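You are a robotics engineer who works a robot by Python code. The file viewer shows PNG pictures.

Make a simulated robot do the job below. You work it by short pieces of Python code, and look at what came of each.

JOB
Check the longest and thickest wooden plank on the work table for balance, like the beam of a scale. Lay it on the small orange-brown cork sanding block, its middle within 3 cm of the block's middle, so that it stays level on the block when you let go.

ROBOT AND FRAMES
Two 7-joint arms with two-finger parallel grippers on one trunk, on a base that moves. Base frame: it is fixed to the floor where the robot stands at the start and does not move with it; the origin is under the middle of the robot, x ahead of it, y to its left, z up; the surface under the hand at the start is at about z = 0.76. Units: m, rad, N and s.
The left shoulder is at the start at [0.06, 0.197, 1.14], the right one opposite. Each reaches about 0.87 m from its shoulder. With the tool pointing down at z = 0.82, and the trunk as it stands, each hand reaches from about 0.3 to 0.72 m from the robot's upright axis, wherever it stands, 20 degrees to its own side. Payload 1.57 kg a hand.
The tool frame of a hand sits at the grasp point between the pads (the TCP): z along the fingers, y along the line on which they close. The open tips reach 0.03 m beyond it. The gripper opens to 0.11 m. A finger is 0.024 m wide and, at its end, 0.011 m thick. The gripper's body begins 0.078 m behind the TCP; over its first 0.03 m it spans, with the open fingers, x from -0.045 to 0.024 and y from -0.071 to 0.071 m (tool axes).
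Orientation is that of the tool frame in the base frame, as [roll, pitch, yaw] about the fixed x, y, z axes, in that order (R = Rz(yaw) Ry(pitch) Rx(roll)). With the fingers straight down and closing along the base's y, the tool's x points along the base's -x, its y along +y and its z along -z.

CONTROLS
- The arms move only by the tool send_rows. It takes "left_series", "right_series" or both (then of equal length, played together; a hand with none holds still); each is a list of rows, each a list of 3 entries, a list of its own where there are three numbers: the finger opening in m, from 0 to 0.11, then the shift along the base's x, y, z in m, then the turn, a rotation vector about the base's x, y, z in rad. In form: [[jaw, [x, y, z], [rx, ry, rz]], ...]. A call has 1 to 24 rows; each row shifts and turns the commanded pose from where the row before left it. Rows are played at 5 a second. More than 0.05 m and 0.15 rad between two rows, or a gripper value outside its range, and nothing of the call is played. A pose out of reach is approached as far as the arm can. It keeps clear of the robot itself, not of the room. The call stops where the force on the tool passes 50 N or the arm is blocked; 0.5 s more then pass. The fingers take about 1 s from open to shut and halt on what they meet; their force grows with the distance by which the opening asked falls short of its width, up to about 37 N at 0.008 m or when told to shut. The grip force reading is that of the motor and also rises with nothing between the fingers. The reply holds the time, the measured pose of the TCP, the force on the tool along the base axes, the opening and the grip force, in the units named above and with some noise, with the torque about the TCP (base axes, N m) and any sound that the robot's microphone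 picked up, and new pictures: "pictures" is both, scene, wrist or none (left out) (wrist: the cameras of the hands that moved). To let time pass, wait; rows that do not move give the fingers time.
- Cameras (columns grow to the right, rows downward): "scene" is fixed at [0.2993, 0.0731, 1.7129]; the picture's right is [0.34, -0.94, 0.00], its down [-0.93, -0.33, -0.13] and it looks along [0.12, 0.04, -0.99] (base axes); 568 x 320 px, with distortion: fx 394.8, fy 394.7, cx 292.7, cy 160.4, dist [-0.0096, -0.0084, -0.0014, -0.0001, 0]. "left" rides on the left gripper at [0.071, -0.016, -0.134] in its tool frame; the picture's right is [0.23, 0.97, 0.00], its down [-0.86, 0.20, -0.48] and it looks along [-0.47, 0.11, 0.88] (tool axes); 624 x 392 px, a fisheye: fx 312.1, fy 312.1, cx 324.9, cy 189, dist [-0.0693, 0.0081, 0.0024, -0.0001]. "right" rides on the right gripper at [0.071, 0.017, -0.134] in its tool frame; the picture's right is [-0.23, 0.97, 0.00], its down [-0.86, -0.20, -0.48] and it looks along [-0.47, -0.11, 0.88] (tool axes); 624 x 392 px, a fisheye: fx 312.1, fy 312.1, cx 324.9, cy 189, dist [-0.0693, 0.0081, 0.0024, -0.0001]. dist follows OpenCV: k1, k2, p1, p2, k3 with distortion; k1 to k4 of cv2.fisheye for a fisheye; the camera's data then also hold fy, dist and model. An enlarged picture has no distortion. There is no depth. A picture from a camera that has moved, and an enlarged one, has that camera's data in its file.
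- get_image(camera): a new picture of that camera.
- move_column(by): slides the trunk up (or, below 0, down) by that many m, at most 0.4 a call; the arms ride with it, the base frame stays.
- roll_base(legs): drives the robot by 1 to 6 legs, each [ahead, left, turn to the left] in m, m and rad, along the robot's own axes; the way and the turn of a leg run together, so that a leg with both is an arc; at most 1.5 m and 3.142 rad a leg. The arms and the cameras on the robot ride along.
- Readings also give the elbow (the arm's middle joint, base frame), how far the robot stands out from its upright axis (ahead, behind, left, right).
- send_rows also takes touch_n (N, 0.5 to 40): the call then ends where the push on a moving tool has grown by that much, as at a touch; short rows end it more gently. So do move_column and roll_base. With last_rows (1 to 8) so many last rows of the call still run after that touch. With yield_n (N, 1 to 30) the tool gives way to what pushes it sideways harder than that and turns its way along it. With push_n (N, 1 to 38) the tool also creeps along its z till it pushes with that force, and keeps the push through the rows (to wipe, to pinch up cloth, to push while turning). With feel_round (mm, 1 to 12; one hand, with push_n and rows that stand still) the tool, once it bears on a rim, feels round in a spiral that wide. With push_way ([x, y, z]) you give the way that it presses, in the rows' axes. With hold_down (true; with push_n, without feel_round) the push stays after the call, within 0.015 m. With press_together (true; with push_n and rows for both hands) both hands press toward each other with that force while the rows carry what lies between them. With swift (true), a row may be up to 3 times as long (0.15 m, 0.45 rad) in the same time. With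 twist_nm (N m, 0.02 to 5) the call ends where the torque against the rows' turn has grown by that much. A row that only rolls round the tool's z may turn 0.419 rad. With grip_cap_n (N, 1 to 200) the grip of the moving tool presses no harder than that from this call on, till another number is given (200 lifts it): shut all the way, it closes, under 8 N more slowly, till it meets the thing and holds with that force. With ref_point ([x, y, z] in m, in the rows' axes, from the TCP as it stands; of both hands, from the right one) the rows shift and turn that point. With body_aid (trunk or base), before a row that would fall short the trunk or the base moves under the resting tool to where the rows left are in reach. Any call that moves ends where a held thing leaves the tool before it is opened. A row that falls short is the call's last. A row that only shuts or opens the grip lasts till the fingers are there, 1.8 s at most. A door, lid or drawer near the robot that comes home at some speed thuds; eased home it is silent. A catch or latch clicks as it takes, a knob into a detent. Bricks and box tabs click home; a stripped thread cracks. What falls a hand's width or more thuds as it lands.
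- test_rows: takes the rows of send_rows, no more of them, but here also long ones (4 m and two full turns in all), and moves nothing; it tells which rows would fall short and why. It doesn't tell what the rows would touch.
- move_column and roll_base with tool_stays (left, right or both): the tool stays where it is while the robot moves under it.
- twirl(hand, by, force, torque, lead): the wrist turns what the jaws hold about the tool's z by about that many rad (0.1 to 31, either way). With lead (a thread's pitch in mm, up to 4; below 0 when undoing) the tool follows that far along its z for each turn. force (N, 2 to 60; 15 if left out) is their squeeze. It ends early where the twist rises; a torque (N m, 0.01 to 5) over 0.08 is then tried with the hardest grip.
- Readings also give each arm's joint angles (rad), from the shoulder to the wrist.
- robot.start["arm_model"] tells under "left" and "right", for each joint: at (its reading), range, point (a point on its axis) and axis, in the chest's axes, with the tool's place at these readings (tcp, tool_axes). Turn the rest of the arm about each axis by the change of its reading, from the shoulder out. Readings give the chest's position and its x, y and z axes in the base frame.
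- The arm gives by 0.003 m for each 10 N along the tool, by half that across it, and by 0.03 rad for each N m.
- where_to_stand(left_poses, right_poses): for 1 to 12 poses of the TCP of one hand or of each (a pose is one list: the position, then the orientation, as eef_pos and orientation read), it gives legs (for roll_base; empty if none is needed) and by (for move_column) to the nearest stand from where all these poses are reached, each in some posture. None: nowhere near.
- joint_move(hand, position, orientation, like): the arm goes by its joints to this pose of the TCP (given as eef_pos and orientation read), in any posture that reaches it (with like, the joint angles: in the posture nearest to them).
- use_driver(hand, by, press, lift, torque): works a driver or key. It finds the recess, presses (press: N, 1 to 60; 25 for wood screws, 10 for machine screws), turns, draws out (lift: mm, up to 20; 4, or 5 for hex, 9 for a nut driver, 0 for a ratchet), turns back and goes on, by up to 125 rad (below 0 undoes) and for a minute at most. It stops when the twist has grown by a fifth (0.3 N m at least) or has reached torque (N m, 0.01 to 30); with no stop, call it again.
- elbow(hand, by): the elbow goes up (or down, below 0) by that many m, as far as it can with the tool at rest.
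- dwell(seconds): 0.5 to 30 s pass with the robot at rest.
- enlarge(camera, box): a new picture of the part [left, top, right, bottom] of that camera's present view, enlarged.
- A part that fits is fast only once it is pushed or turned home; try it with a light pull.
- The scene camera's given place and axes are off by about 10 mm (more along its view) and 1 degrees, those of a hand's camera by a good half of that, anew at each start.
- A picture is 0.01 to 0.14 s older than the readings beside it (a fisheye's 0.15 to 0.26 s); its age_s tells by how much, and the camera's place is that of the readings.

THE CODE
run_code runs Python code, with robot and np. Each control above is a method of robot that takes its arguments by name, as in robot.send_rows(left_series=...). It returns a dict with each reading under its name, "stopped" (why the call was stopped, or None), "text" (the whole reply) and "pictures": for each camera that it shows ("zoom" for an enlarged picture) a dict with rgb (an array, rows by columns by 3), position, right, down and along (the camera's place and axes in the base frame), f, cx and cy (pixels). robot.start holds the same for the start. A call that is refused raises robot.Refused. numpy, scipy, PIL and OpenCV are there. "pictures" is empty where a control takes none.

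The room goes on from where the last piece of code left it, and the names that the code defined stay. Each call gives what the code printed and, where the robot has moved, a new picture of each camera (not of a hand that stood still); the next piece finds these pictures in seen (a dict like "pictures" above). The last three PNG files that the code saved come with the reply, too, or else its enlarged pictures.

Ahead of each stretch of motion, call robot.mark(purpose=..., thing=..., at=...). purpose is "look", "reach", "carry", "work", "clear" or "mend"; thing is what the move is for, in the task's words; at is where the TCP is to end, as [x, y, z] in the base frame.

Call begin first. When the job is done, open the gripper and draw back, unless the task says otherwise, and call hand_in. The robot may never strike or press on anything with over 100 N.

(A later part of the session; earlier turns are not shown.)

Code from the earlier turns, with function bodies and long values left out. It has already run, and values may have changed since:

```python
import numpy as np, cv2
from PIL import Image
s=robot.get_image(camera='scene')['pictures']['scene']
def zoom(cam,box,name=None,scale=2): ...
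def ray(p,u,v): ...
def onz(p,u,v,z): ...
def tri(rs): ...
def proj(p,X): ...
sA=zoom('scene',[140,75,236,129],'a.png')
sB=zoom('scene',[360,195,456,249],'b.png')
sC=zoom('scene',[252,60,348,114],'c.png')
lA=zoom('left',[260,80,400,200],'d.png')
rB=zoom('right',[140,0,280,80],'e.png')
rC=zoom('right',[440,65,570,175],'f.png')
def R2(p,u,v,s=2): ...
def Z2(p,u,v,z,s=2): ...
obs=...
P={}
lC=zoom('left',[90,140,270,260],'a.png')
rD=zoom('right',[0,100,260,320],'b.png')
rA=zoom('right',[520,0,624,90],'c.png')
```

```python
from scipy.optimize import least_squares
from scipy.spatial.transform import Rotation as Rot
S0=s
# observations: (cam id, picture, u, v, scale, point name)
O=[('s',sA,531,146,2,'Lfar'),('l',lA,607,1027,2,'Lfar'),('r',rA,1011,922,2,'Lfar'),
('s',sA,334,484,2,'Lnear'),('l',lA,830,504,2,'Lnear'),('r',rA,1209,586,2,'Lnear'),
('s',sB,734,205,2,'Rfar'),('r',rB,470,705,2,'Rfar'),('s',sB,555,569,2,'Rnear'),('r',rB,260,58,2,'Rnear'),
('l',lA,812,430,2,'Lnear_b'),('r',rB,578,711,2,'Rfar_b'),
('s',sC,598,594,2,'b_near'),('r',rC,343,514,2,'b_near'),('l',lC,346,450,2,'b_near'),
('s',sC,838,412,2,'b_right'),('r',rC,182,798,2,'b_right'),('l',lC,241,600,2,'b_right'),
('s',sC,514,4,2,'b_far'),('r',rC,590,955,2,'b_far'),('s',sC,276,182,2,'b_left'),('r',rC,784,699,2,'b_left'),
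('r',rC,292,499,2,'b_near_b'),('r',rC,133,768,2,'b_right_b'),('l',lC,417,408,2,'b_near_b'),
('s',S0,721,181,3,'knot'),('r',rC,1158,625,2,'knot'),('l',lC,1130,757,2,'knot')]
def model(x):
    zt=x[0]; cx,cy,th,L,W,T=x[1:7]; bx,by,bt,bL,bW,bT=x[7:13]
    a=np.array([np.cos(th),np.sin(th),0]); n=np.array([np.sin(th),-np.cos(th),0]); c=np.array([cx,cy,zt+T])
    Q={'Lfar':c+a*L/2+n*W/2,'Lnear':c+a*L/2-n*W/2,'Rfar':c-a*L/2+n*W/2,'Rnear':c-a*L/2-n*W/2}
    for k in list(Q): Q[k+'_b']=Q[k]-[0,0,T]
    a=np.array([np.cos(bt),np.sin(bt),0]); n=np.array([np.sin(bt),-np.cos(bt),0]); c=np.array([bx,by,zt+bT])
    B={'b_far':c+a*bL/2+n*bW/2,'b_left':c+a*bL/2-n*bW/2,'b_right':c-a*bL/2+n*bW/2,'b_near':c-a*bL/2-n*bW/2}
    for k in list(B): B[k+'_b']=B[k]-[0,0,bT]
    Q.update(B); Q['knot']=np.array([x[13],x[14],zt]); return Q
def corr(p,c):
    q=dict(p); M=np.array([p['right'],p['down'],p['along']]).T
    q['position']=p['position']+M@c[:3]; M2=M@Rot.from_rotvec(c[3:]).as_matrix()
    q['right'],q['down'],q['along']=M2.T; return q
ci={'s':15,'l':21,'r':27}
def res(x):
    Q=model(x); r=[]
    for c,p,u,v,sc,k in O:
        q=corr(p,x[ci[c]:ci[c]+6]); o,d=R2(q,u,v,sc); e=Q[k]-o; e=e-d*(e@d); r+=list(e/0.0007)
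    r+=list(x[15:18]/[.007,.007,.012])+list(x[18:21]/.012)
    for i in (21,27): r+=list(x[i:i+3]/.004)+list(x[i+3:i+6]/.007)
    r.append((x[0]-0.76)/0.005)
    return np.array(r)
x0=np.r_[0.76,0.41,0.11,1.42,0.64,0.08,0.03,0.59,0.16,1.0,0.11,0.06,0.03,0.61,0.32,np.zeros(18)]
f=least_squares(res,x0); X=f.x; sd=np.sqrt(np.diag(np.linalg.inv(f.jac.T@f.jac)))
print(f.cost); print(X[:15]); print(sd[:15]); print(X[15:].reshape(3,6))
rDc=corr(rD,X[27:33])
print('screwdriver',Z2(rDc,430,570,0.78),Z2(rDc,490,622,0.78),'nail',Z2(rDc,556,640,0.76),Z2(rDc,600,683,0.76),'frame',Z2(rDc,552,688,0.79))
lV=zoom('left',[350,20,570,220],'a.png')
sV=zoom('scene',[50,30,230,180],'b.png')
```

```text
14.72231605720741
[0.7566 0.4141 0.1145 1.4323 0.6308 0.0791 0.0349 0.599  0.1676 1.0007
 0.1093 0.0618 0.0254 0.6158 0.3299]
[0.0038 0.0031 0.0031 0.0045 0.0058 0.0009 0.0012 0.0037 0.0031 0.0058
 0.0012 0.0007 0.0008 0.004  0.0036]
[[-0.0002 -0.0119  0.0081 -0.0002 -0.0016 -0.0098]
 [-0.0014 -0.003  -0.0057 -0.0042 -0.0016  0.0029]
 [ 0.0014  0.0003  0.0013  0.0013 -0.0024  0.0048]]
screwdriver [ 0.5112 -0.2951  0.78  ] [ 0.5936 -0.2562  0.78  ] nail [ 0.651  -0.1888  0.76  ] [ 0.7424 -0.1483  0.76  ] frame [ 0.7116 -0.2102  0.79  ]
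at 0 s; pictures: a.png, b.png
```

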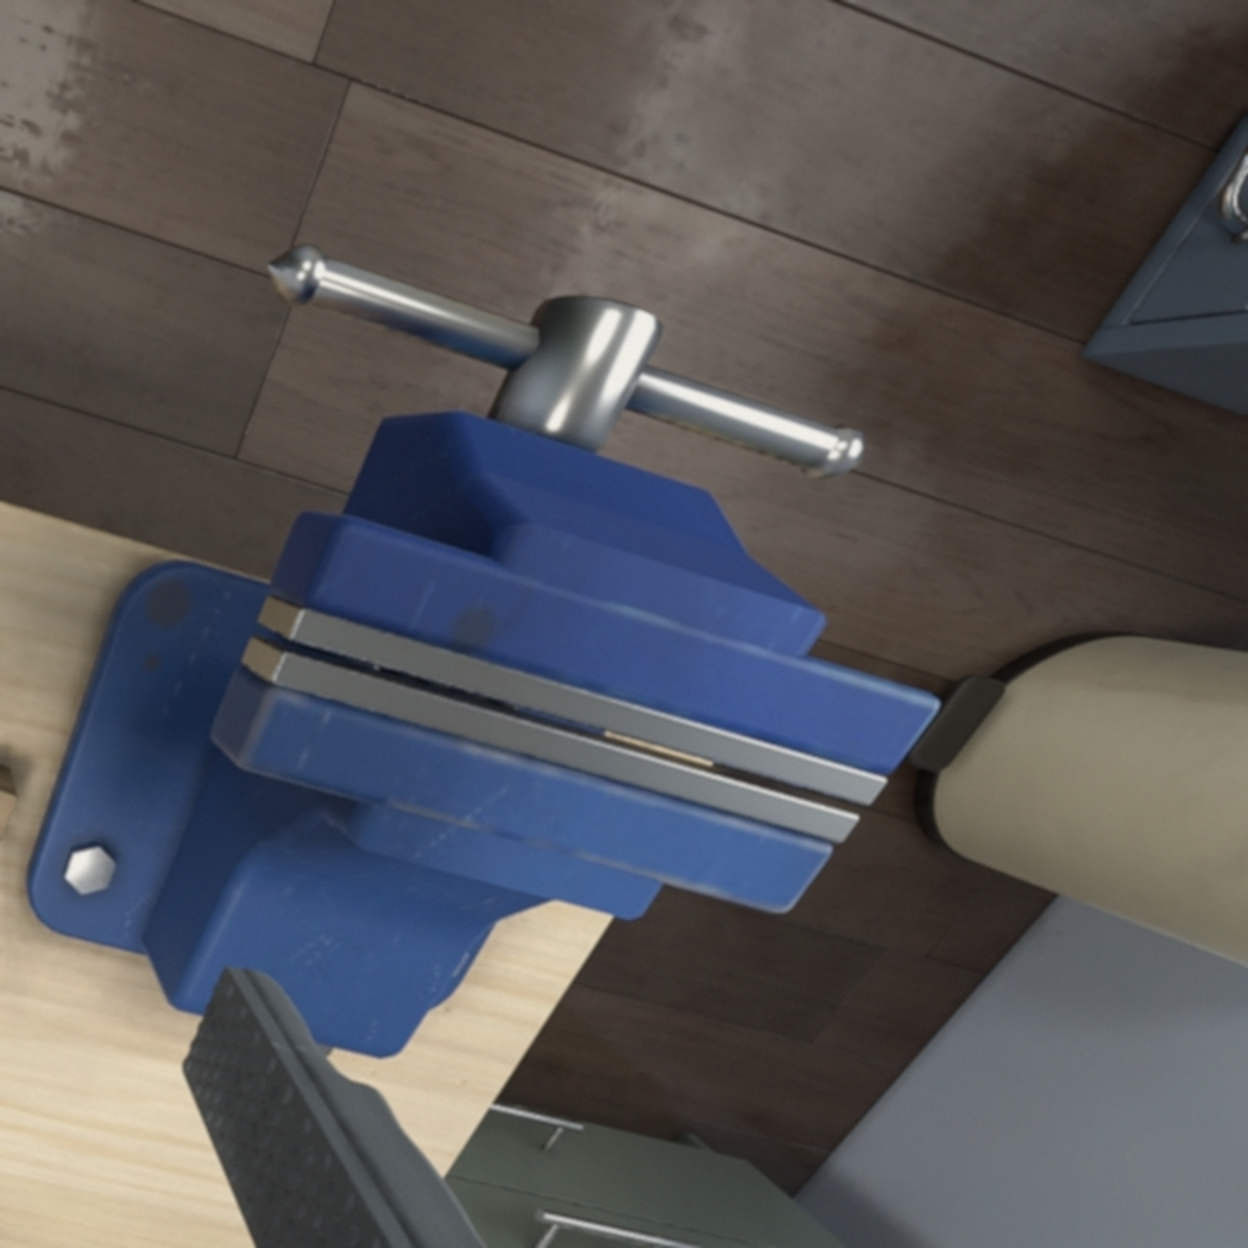

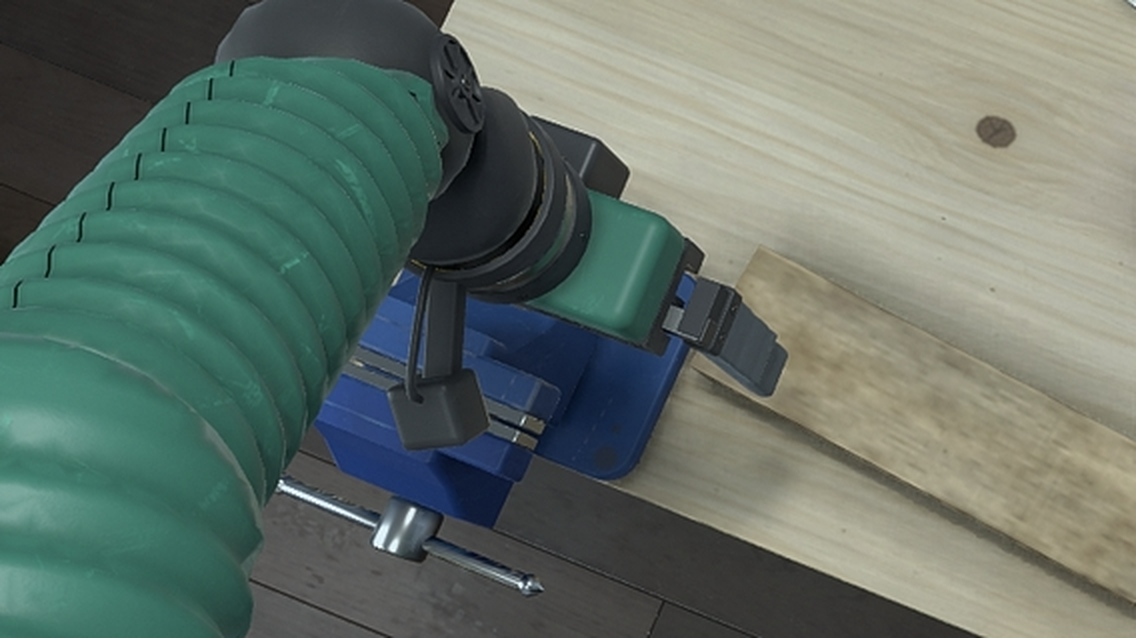

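```python
def ease(t): return t*t*(3-2*t)
def mkrows(pts,rots,jaw):
    pts=np.array(pts);rots=np.array(rots)
    jw=np.broadcast_to(jaw,(len(pts)-1,))
    return [[float(j),[float(a) for a in d],[float(a) for a in r]] for j,d,r in zip(jw,np.diff(pts,axis=0),np.diff(rots,axis=0))]
def show(r):
    for k in ('stopped','time','left_eef_pos','left_orientation','left_force','left_moment','left_grip_width','left_gripper_force','left_joint angles','left_elbow','right_eef_pos','chest position'): print(k,r.get(k))
p0=np.array(robot.start['left_eef_pos']); th=X[3]
R0=Rot.from_euler('xyz',robot.start['left_orientation']); R1=Rot.from_euler('xyz',[np.pi,0,th])
rv=(R1*R0.inv()).as_rotvec(); print(rv)
p1=np.array([X[1],X[2],0.865])
t=np.linspace(0,1,19); e=ease(t)
pts=p0+np.c_[e,e,ease(t**1.6)]*(p1-p0)
rows=mkrows(pts,np.outer(e,rv),0.11)
tr=robot.test_rows(left_series=rows+[[0.11,[0,0,-0.07],[0,0,0]],[0.08,[0,0,0.07],[0,0,0]],[0.08,[0.185,0.053,0],[0,0,0]],[0.08,[0,0,-0.045],[0,0,0]]])
print(tr['text'])
```

```text
[ 0.0012 -0.0014 -1.7109]
every row is in reach
at 0 s; pictures: scene
```

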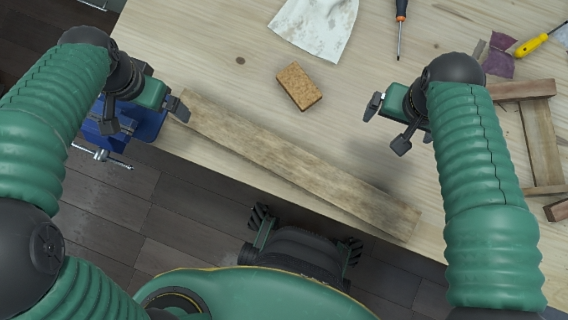

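```python
robot.mark(purpose='reach',thing='longest and thickest wooden plank',at=[float(X[1]),float(X[2]),0.796])
r=robot.send_rows(left_series=rows,pictures='both'); show(r)
L1=r['pictures']['left']
Image.fromarray(L1['rgb']).resize((1248,784),Image.LANCZOS).save('a.png')
lE=zoom('left',[190,40,470,290],'b.png')
Q=model(X)
for k in ('Rfar','Rnear','b_near','b_right','b_far','b_left'): print(k,proj(corr(L1,X[21:27]),Q[k])*2)
```

```text
stopped None
time 4.7
left_eef_pos [0.4128, 0.1144, 0.8678]
left_orientation [3.135, 0.002, 1.427]
left_force [-0.1, 0.8, 0.0]
left_moment [0.01, -0.01, -0.03]
left_grip_width 0.1101
left_gripper_force 0.0
left_joint angles [0.058, 0.607, 0.332, 2.142, -0.443, 0.449, -1.094]
left_elbow [0.2641, 0.1976, 1.3747]
right_eef_pos [0.5291, -0.0562, 0.9868]
chest position [0.0041, 0.0002, 1.1387]
Rfar [610.7849 727.6831]
Rnear [498.236  709.8201]
b_near [973.0452 257.9622]
b_right [1039.9114  341.5885]
b_far [1160.0828  187.5853]
b_left [1105.9685   91.6531]
at 5 s; pictures: scene, left, a.png, b.png
```

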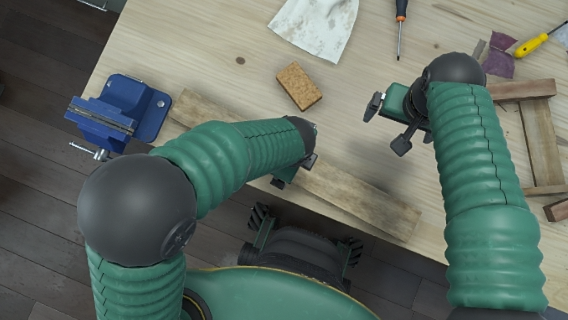

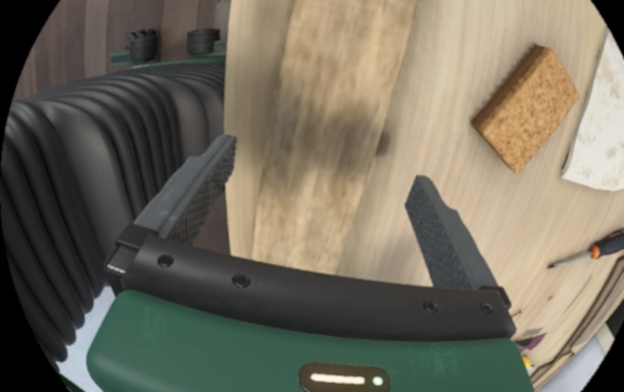

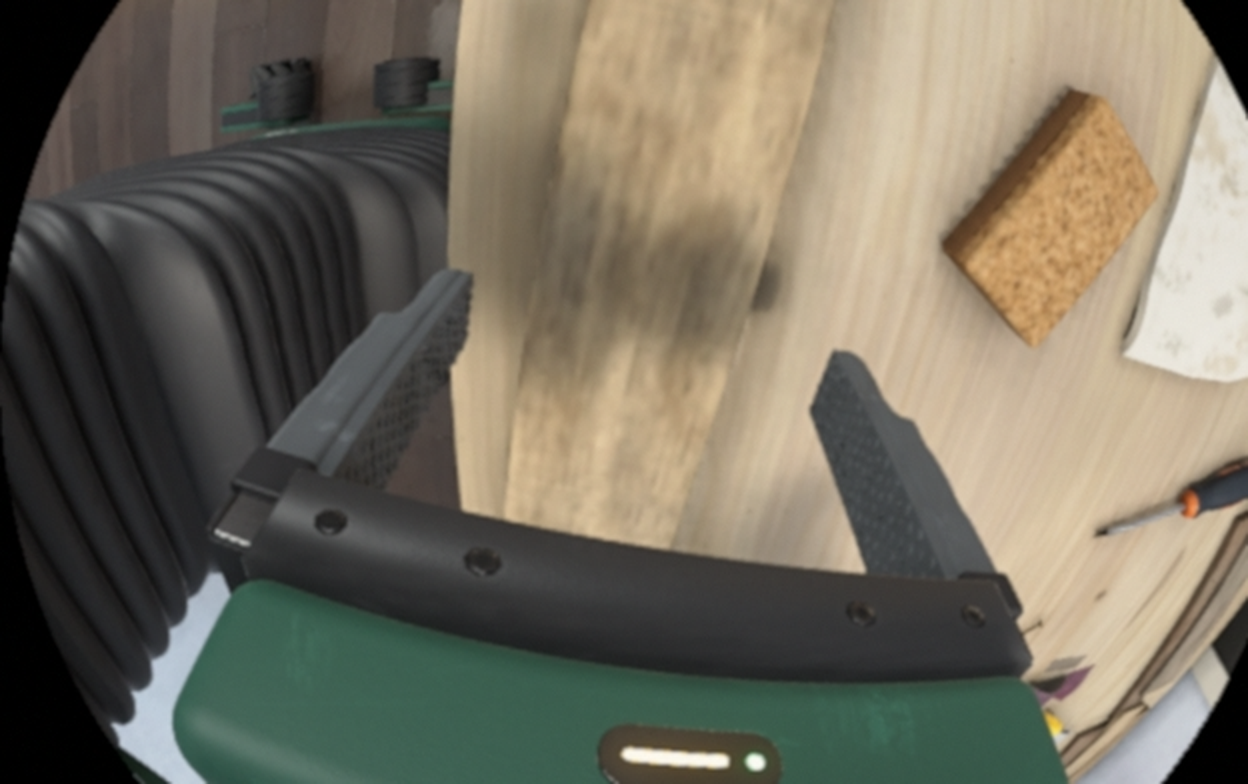

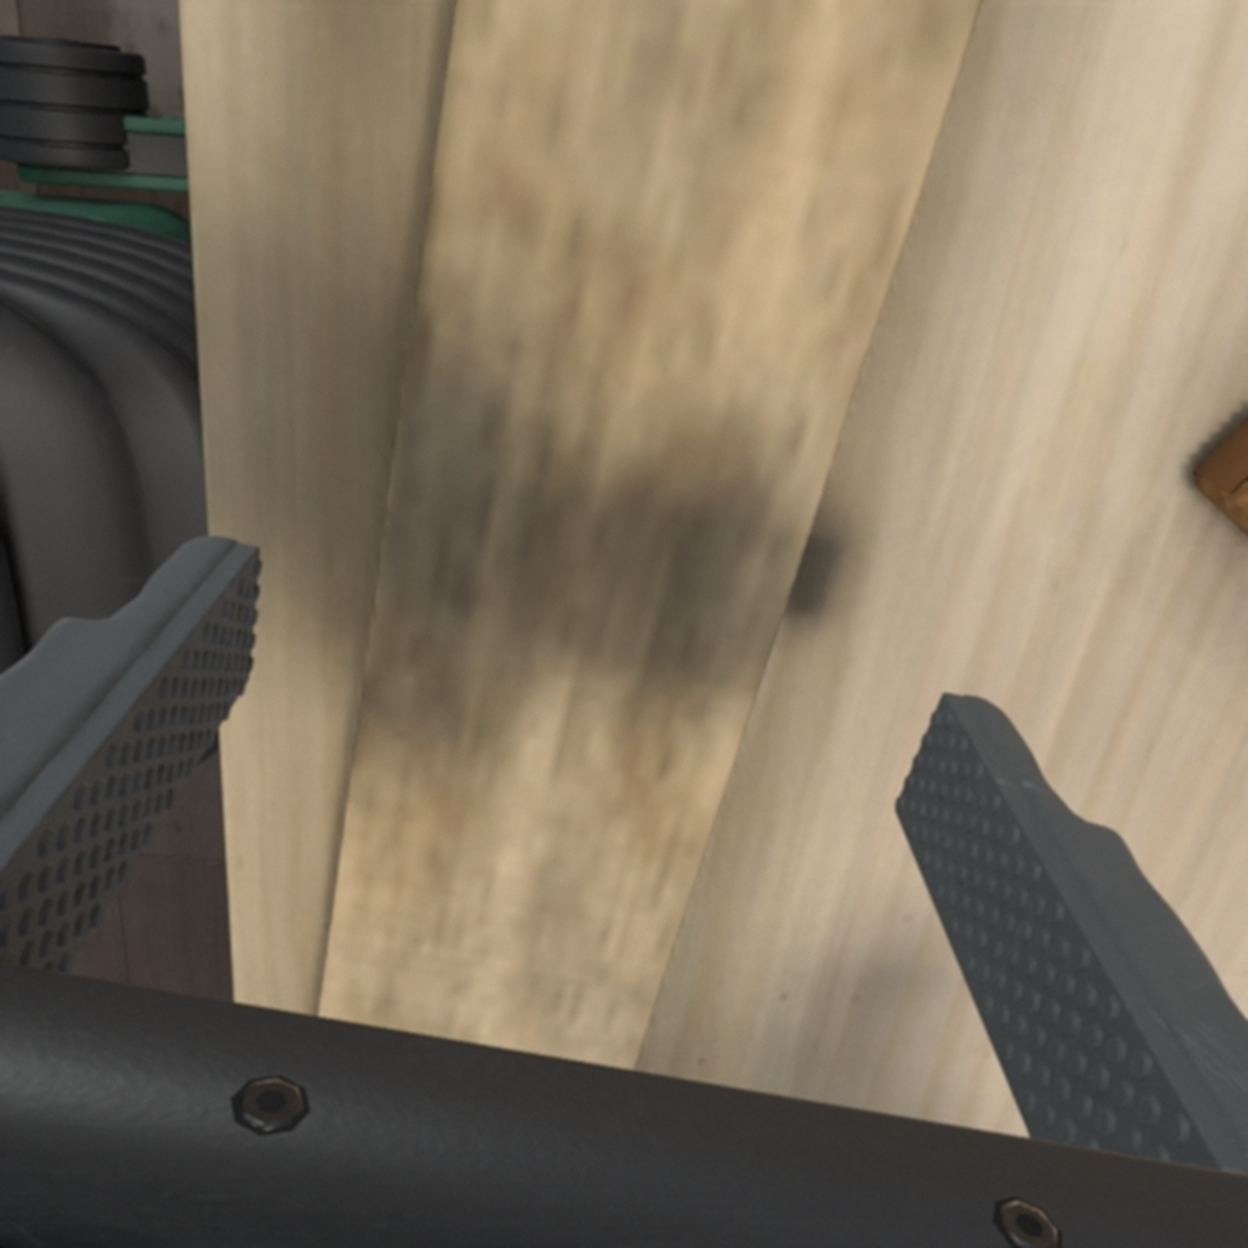

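```python
lF=zoom('left',[465,35,590,180],'a.png')
lEc=corr(lE,X[21:27])
a=np.array([np.cos(th),np.sin(th),0]); n=np.array([np.sin(th),-np.cos(th),0]); c=np.array([X[1],X[2],0])
edges=[(458,4,-1),(319,1010,-1),(979,4,1),(637,1066,1)]
for u,v,_ in edges:
    q=Z2(lEc,u,v,X[0]+X[6]); print(q,(q-c)@a,(q-c)@n)
Rt=Rot.from_euler('xyz',r['left_orientation']).as_matrix(); tp=np.array(r['left_eef_pos'])
for sx in (-1,1):
  for sy in (-1,1): print(sx,sy,proj(lEc,tp+Rt@[sx*0.01,sy*0.055,0.03])*2,proj(lE,tp+Rt@[sx*0.01,sy*0.055,0.03])*2)
```

```text
[0.3812 0.2065 0.7915] 0.08659253462058979 -0.045296143383643996
[ 0.3524 -0.0028  0.7915] -0.1246810406092751 -0.04492839483837547
[0.4626 0.2133 0.7915] 0.10454921106383103 0.03439826284287317
[ 0.4316 -0.0151  0.7915] -0.12593905112492246 0.03523930085948284
-1 -1 [263.5817 661.3983] [242.1997 643.2391]
-1 1 [912.3179 794.1066] [911.44   783.3157]
1 -1 [275.13   544.3545] [253.5547 521.0812]
1 1 [956.0504 691.2324] [956.7677 676.4847]
at 5 s; pictures: a.png
```

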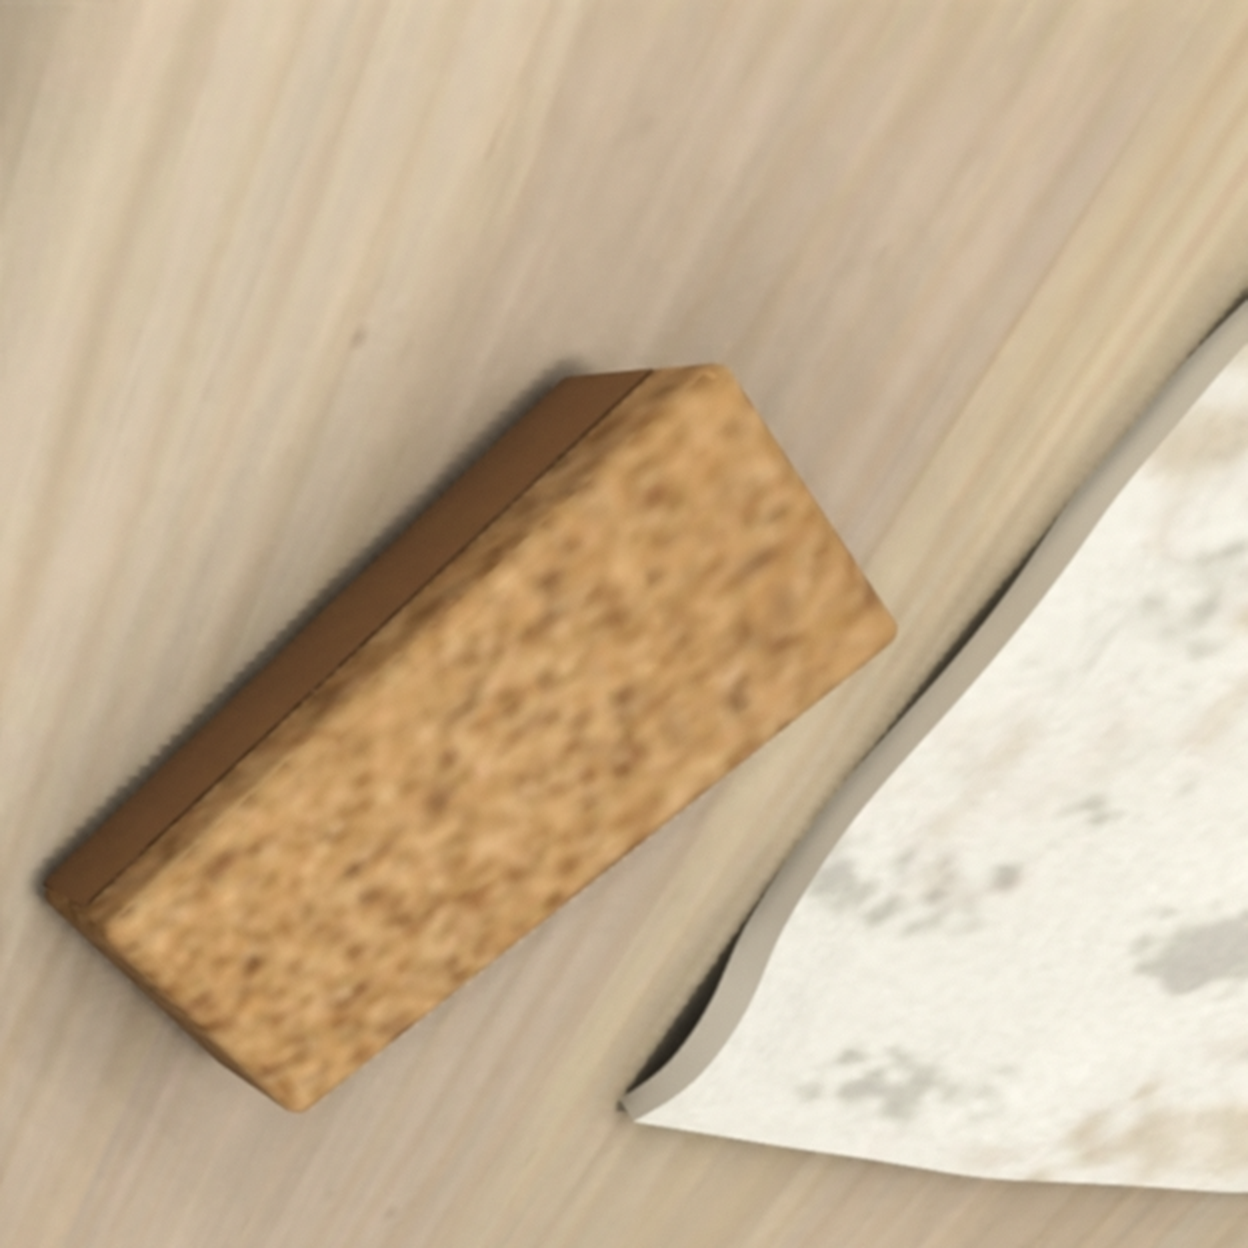

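```python
O+=[('l',lF,722,360,2,'b_left'),('l',lF,901,633,2,'b_far'),('l',lF,297,1117,2,'b_right'),('l',lF,104,930,2,'b_near'),('l',lF,42,889,2,'b_near_b'),('l',lF,565,377,2,'b_left_b')]
def res2(x):
    rr=list(res(x)); q=corr(lE,x[21:27]); n=np.array([np.sin(x[3]),-np.cos(x[3]),0]); c=np.array([x[1],x[2],0])
    for u,v,sg in edges: rr.append(((Z2(q,u,v,x[0]+x[6])-c)@n-sg*x[5]/2)/0.0007)
    # finger tips symmetric about the TCP
    ys=[]
    for u,v in ((260,550),(946,694)):
        o,d=R2(q,u,v); o=Rt.T@(o-tp); d=Rt.T@d; ys.append((o+d*(0.03-o[2])/d[2])[1])
    rr.append(np.mean(ys)/0.0007)
    return np.array(rr)
f=least_squares(res2,X); X=f.x; sd=np.sqrt(np.diag(np.linalg.inv(f.jac.T@f.jac)))
print(f.cost); print(X[:15]); print(sd[:15]); print(X[15:].reshape(3,6))
```

```text
19.91985676755839
[0.7575 0.4105 0.1146 1.4342 0.6313 0.0791 0.0349 0.5954 0.168  1.0016
 0.1091 0.0617 0.026  0.6118 0.3305]
[0.0031 0.0007 0.0014 0.0041 0.0036 0.0006 0.0011 0.0016 0.0015 0.005
 0.0008 0.0006 0.0006 0.002  0.0014]
[[-0.0012 -0.0102  0.0061 -0.0018 -0.002  -0.0116]
 [ 0.0029 -0.0069 -0.0062 -0.0055 -0.0092 -0.0009]
 [ 0.0013 -0.0015 -0.0013  0.0022 -0.0022  0.0026]]
at 5 s; pictures: none, as the robot has not moved
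```

```python
g=np.array([X[1],X[2],0.7975])
robot.mark(purpose='reach',thing='longest and thickest wooden plank',at=g.tolist())
e=ease(np.linspace(0,1,8))
rows=mkrows(tp+np.outer(e,g-tp),np.outer(e,[0,0,0.004]),0.11)
r=robot.send_rows(left_series=rows); show(r)
if r['stopped'] is None and abs(r['left_force'][2])<4:
    r=robot.send_rows(left_series=[[0.09,[0,0,0],[0,0,0]],[0.06,[0,0,0],[0,0,0]],[0.06,[0,0,0],[0,0,0]]],pictures='both'); show(r)
    rG=zoom('right',[380,0,624,130],'a.png')
```

```text
stopped None
time 6.3
left_eef_pos [0.4109, 0.1162, 0.7976]
left_orientation [3.14, 0.005, 1.43]
left_force [-0.1, 0.5, -0.7]
left_moment [-0.04, 0.03, 0.0]
left_grip_width 0.1101
left_gripper_force 0.0
left_joint angles [-0.047, 0.806, 0.201, 2.094, -0.527, 0.286, -1.018]
left_elbow [0.3085, 0.18, 1.331]
right_eef_pos [0.5292, -0.0562, 0.9867]
chest position [0.0043, 0.0002, 1.1387]
stopped None
time 7.5
left_eef_pos [0.4113, 0.1146, 0.7975]
left_orientation [-3.141, 0.004, 1.428]
left_force [1.1, 0.9, 0.9]
left_moment [-0.13, 0.1, 0.01]
left_grip_width 0.0797
left_gripper_force 36.7
left_joint angles [-0.049, 0.805, 0.201, 2.096, -0.527, 0.284, -1.016]
left_elbow [0.3083, 0.1802, 1.3298]
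right_eef_pos [0.529, -0.0561, 0.9868]
chest position [0.0041, 0.0003, 1.1387]
at 8 s; pictures: scene, left, a.png
```

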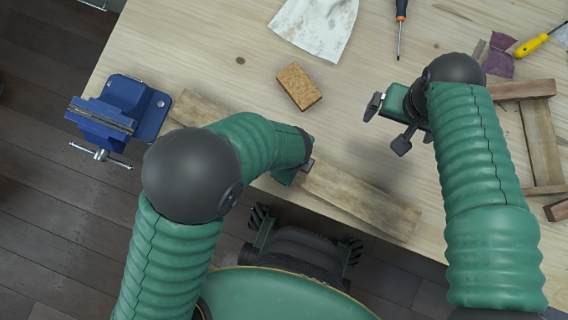

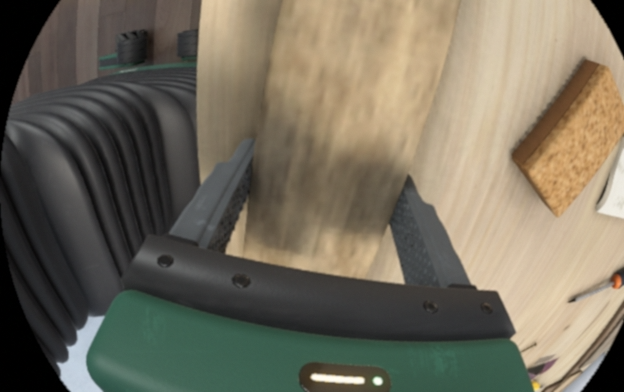

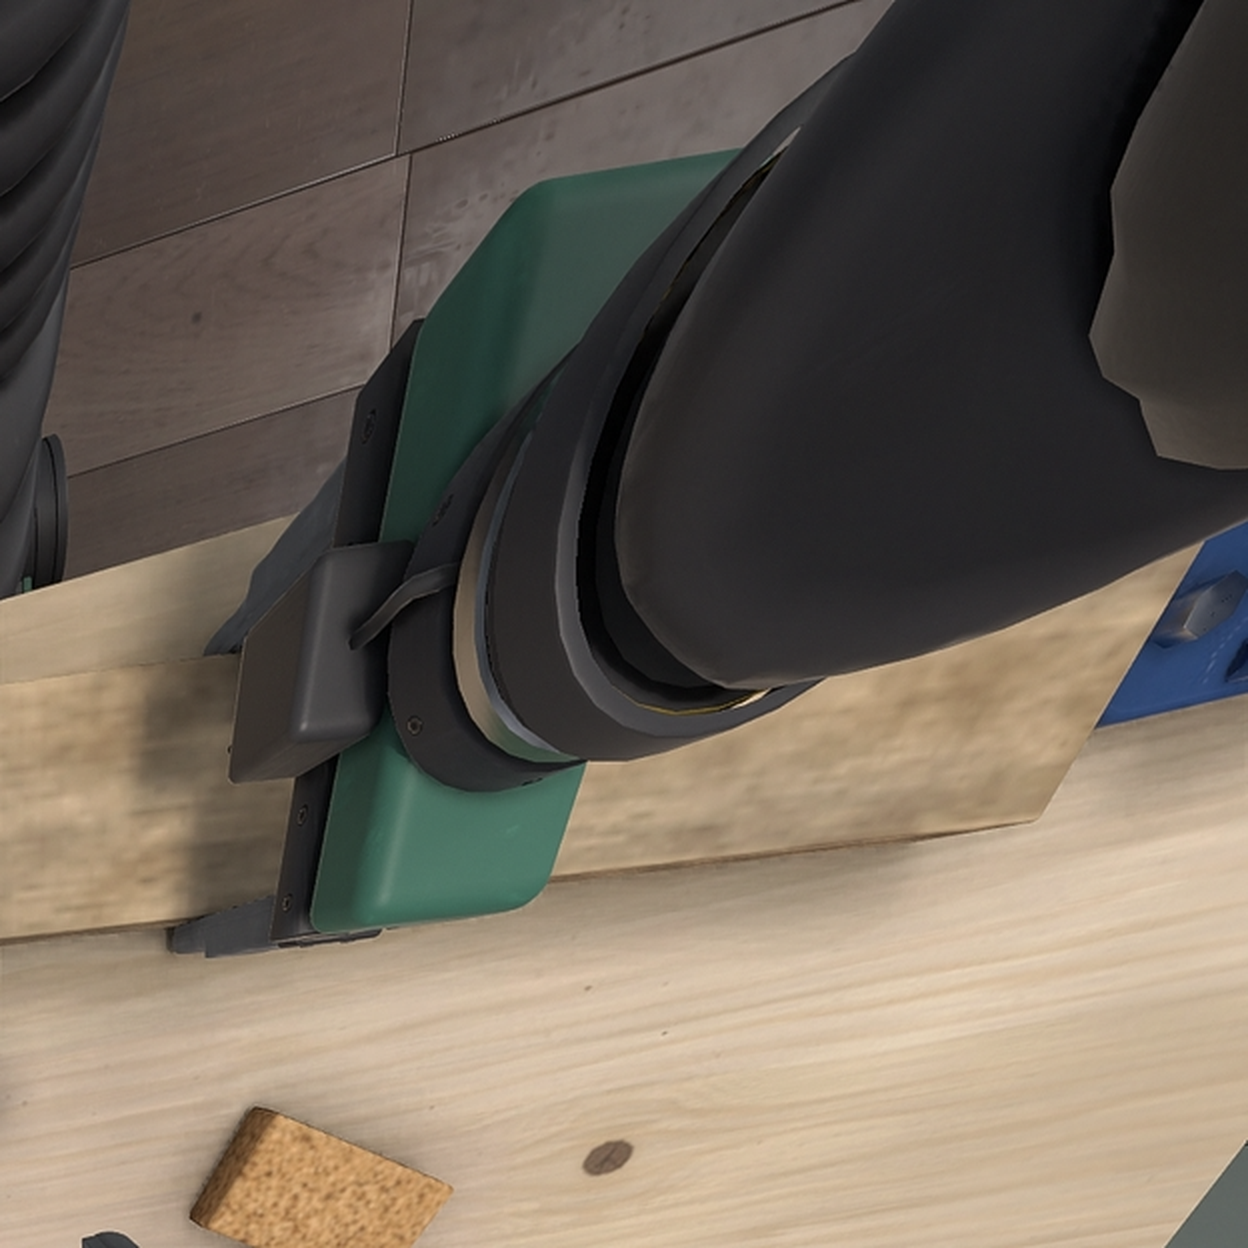

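```python
gp=np.array(r['left_eef_pos'])
dest=np.array([X[7],X[8],gp[2]+X[12]])
robot.mark(purpose='carry',thing='longest and thickest wooden plank',at=dest.tolist())
e=ease(np.linspace(0,1,9))
rows=mkrows(np.outer(e,[0,0,0.06]),np.zeros((9,3)),0.06)
r=robot.send_rows(left_series=rows,pictures='both'); show(r); print(r['text'])
rH=zoom('right',[0,100,260,320],'a.png')
```

```text
stopped None
time 9.4
left_eef_pos [0.4127, 0.1147, 0.8588]
left_orientation [-3.141, 0.005, 1.429]
left_force [0.1, -1.0, -7.8]
left_moment [-0.01, 0.02, 0.0]
left_grip_width 0.0796
left_gripper_force 36.9
left_joint angles [0.054, 0.632, 0.325, 2.138, -0.457, 0.435, -1.082]
left_elbow [0.2697, 0.1964, 1.3716]
right_eef_pos [0.5302, -0.0562, 0.9869]
chest position [0.0037, 0.0013, 1.139]
time: 9.4
left_eef_pos: [0.4127, 0.1147, 0.8588]
left_orientation: [-3.141, 0.005, 1.429]
left_force: [0.1, -1.0, -7.8]
left_moment: [-0.01, 0.02, 0.0]
left_grip_width: 0.0796
left_gripper_force: 36.9
left_joint angles: [0.054, 0.632, 0.325, 2.138, -0.457, 0.435, -1.082]
left_elbow: [0.2697, 0.1964, 1.3716]
right_eef_pos: [0.5302, -0.0562, 0.9869]
right_orientation: [-3.141, 0.0, 3.142]
right_force: [0.3, -0.9, 0.0]
right_moment: [-0.01, -0.02, 0.01]
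right_grip_width: 0.1099
right_gripper_force: 0.1
right_joint angles: [-0.386, 0.621, -0.131, 1.532, 0.087, 0.991, 0.232]
right_elbow: [0.2567, -0.1224, 1.3712]
left joints allow a turn about the tool's z of: [2.443, -2.793]
trunk travel left (down, up): [-0.635, 0.355]
robot x, y, heading: [-0.0012, -0.0017, -0.002]
stands out: [0.578, 0.289, 0.268, 0.284]
chest position: [0.0037, 0.0013, 1.139]
chest axes: [[1.0, 0.0, -0.0033], [0.0, 1.0, -0.0006], [0.0033, 0.0006, 1.0]]
at 9 s; pictures: scene, left, a.png
```

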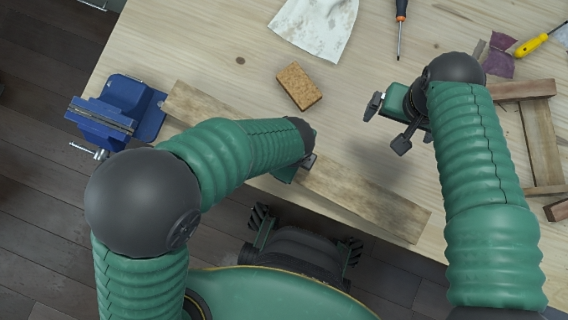

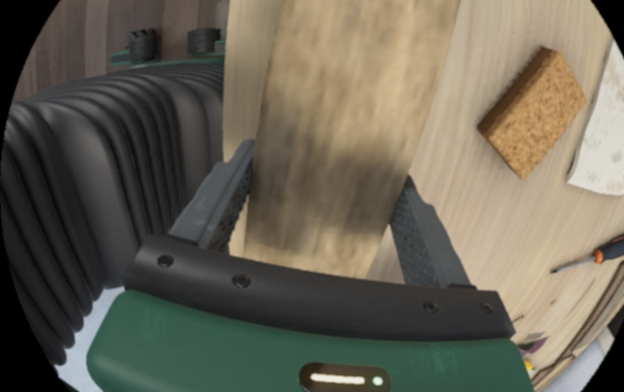

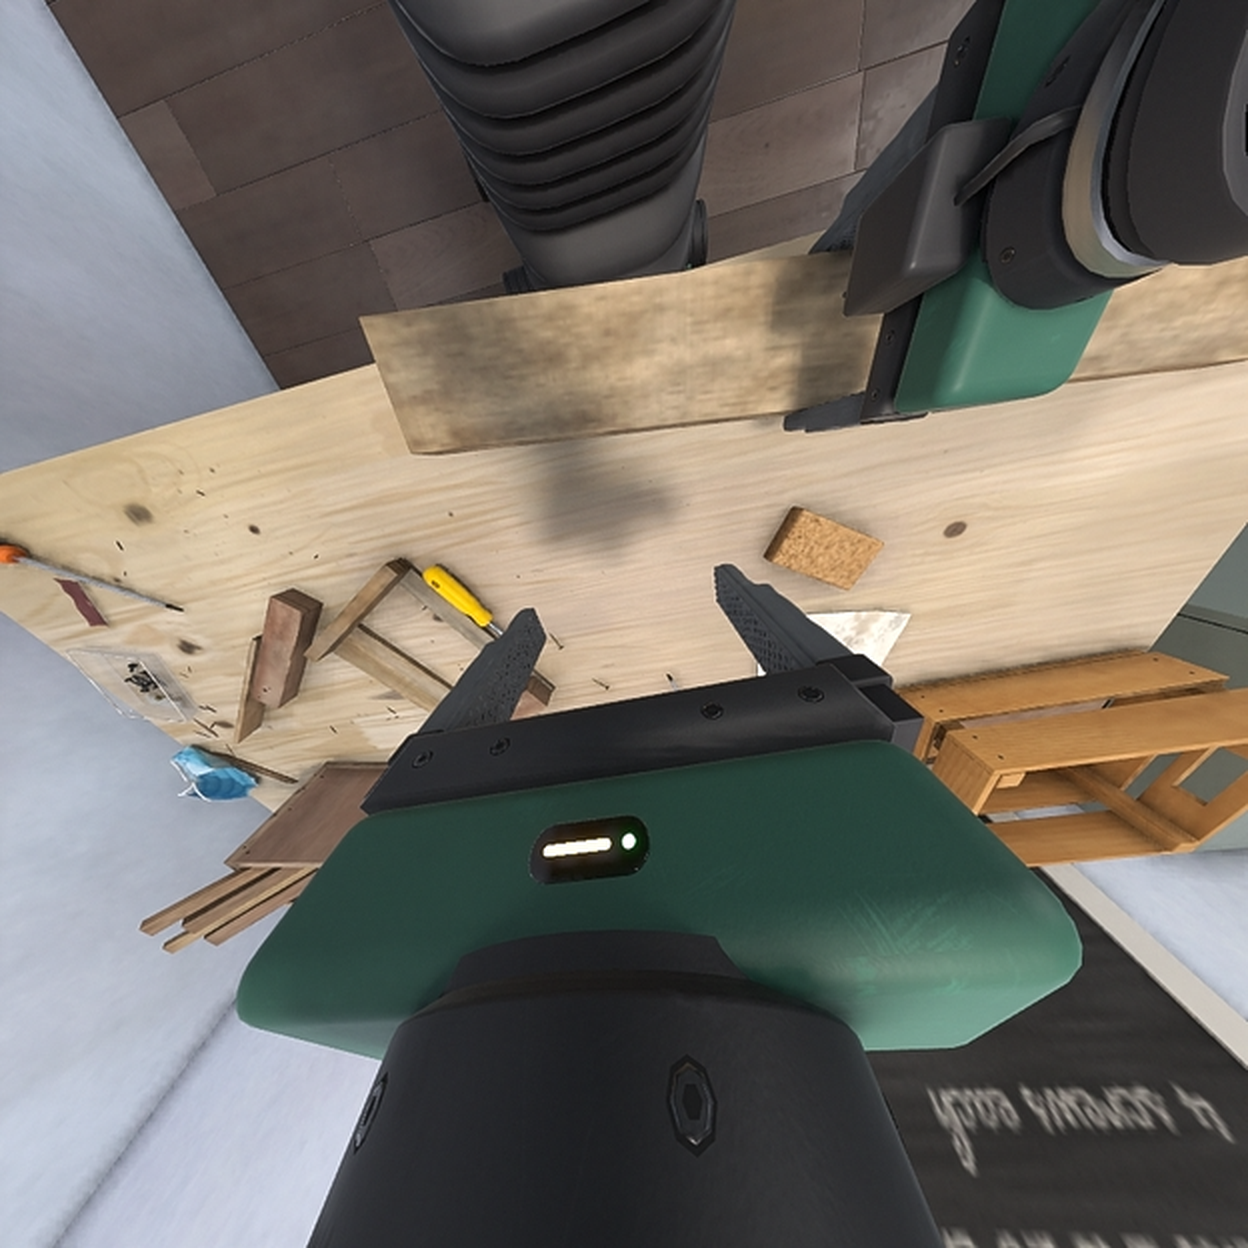

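```python
cur=np.array(r['left_eef_pos']); above=dest+[0,0,0.011]
t=np.linspace(0,1,17)
ex=ease(np.clip(t/0.87,0,1)); ey=ease(np.clip(t/0.87,0,1)**1.3); ez=ease(np.clip((t-0.6)/0.4,0,1))
rows=mkrows(np.c_[ex,ey,ez]*(above-cur),np.zeros((17,3)),0.06)
r=robot.send_rows(left_series=rows,pictures='both'); show(r)
rH=zoom('right',[400,40,600,200],'a.png')
lH=zoom('left',[190,40,470,290],'b.png')
Q=model(X)
for k in ('b_near','b_right','b_far','b_left'): print(k,proj(corr(lH,X[21:27]),Q[k])*2,proj(corr(rH,X[27:33]),Q[k])*2,proj(corr(rH,X[27:33]),Q[k+'_b'])*2)
```

```text
stopped None
time 13.6
left_eef_pos [0.5956, 0.1679, 0.8332]
left_orientation [3.138, 0.0, 1.434]
left_force [0.2, 0.1, -8.3]
left_moment [0.0, 0.0, 0.04]
left_grip_width 0.0796
left_gripper_force 36.8
left_joint angles [0.161, 1.063, 0.361, 1.316, -0.431, 0.834, -1.388]
left_elbow [0.3466, 0.2314, 1.2611]
right_eef_pos [0.5305, -0.0558, 0.9866]
chest position [0.0051, 0.0015, 1.1398]
b_near [286.6569 754.9202] [329.7647 638.7251] [292.5402 629.8063]
b_right [549.2881 916.7568] [230.6676 803.6528] [202.4503 785.1086]
b_far [937.9805 504.5256] [469.8941 893.7873] [428.6341 870.6769]
b_left [651.6324 260.2354] [583.9178 744.7343] [532.0993 729.4149]
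at 14 s; pictures: scene, left, a.png, b.png
```

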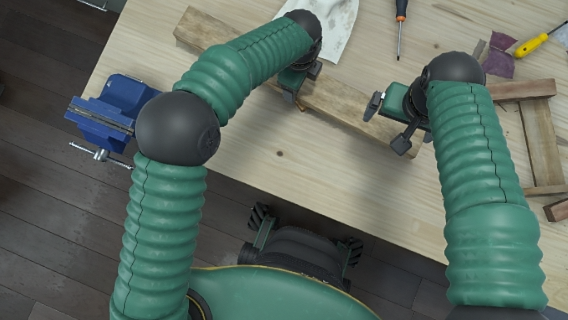

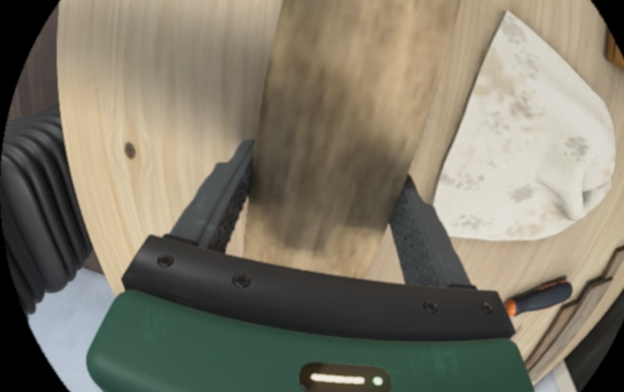

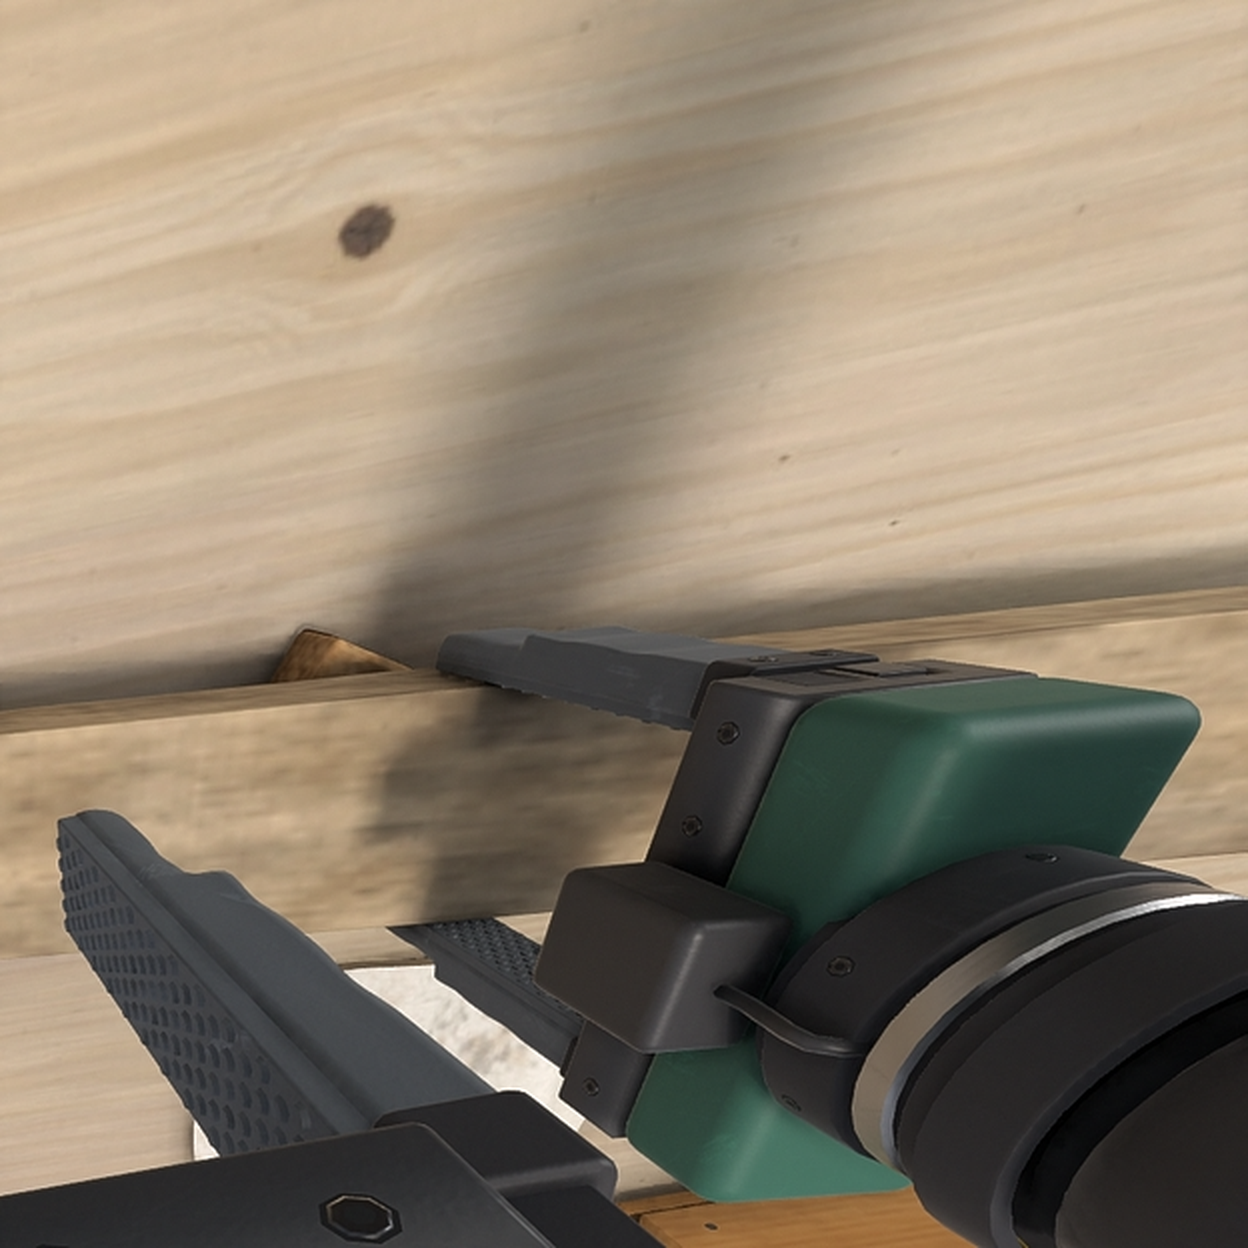

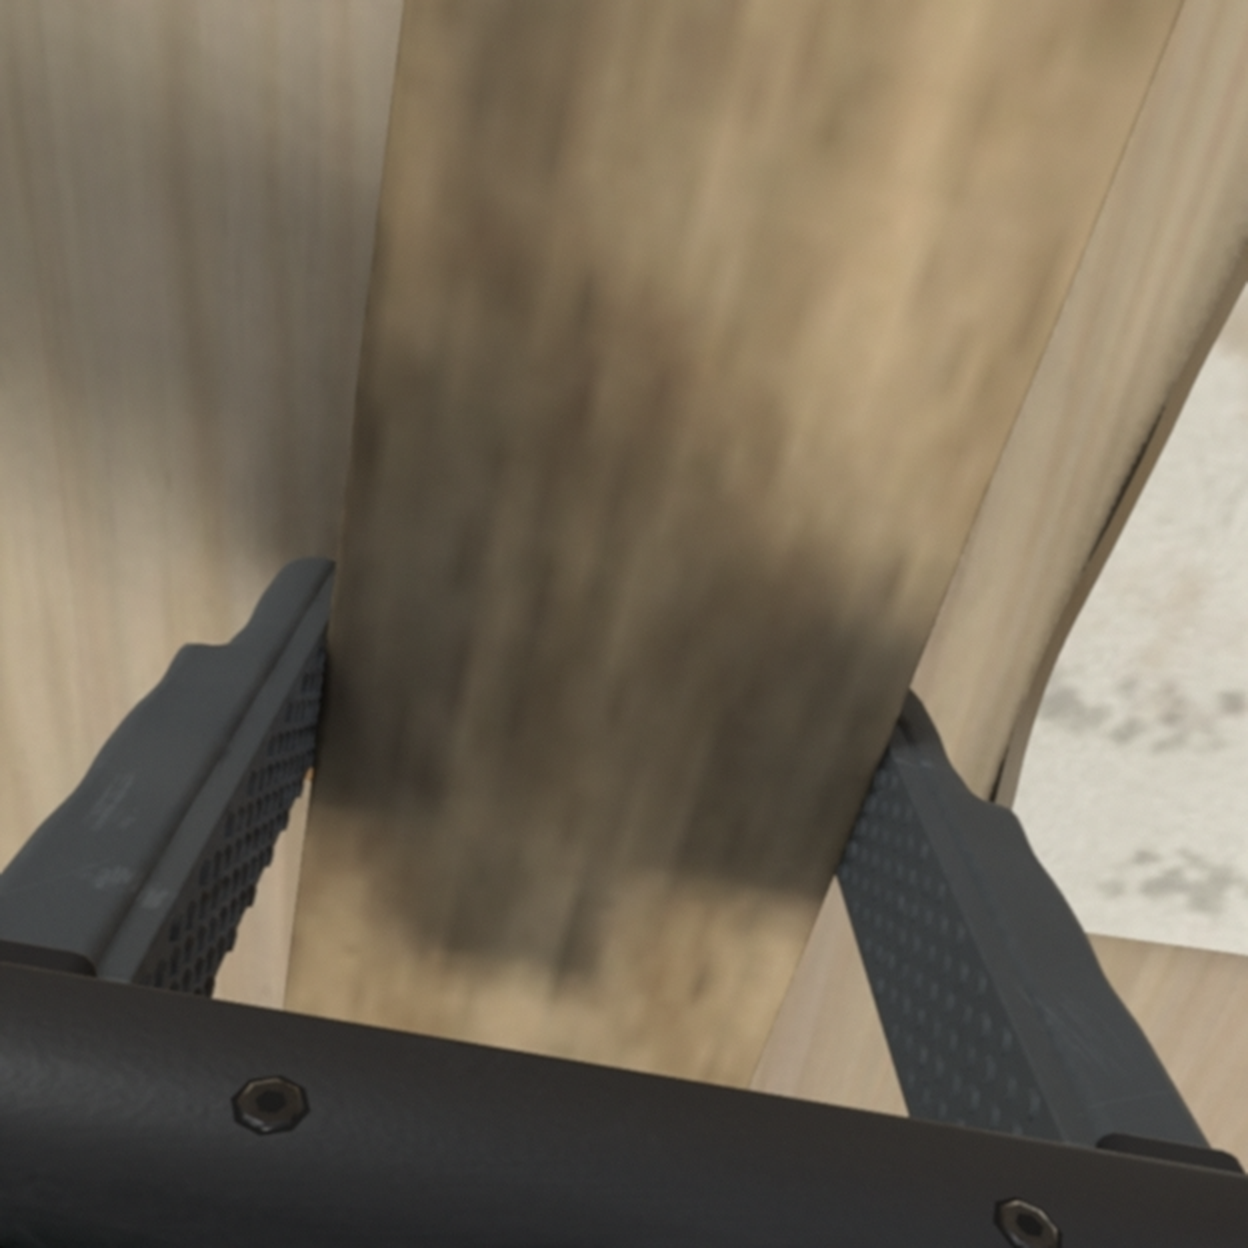

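```python
r=robot.send_rows(left_series=[[0.06,[0,0,-0.0015],[0,0,0]]]*11,touch_n=6,pictures='both'); show(r)
```

```text
stopped stopped in row 8 (left hand): the force on the tool changed by as much as was asked; the commanded pose now lies on the row's line, as far along as the tool got
time 15.6
left_eef_pos [0.5935, 0.1667, 0.8268]
left_orientation [3.14, 0.001, 1.434]
left_force [-0.6, -0.8, -5.8]
left_moment [-0.06, 0.11, -0.02]
left_grip_width 0.0796
left_gripper_force 36.9
left_joint angles [0.159, 1.077, 0.36, 1.307, -0.433, 0.829, -1.389]
left_elbow [0.3482, 0.2325, 1.257]
right_eef_pos [0.5302, -0.056, 0.9868]
chest position [0.005, 0.0009, 1.1391]
at 16 s; pictures: scene, left
```

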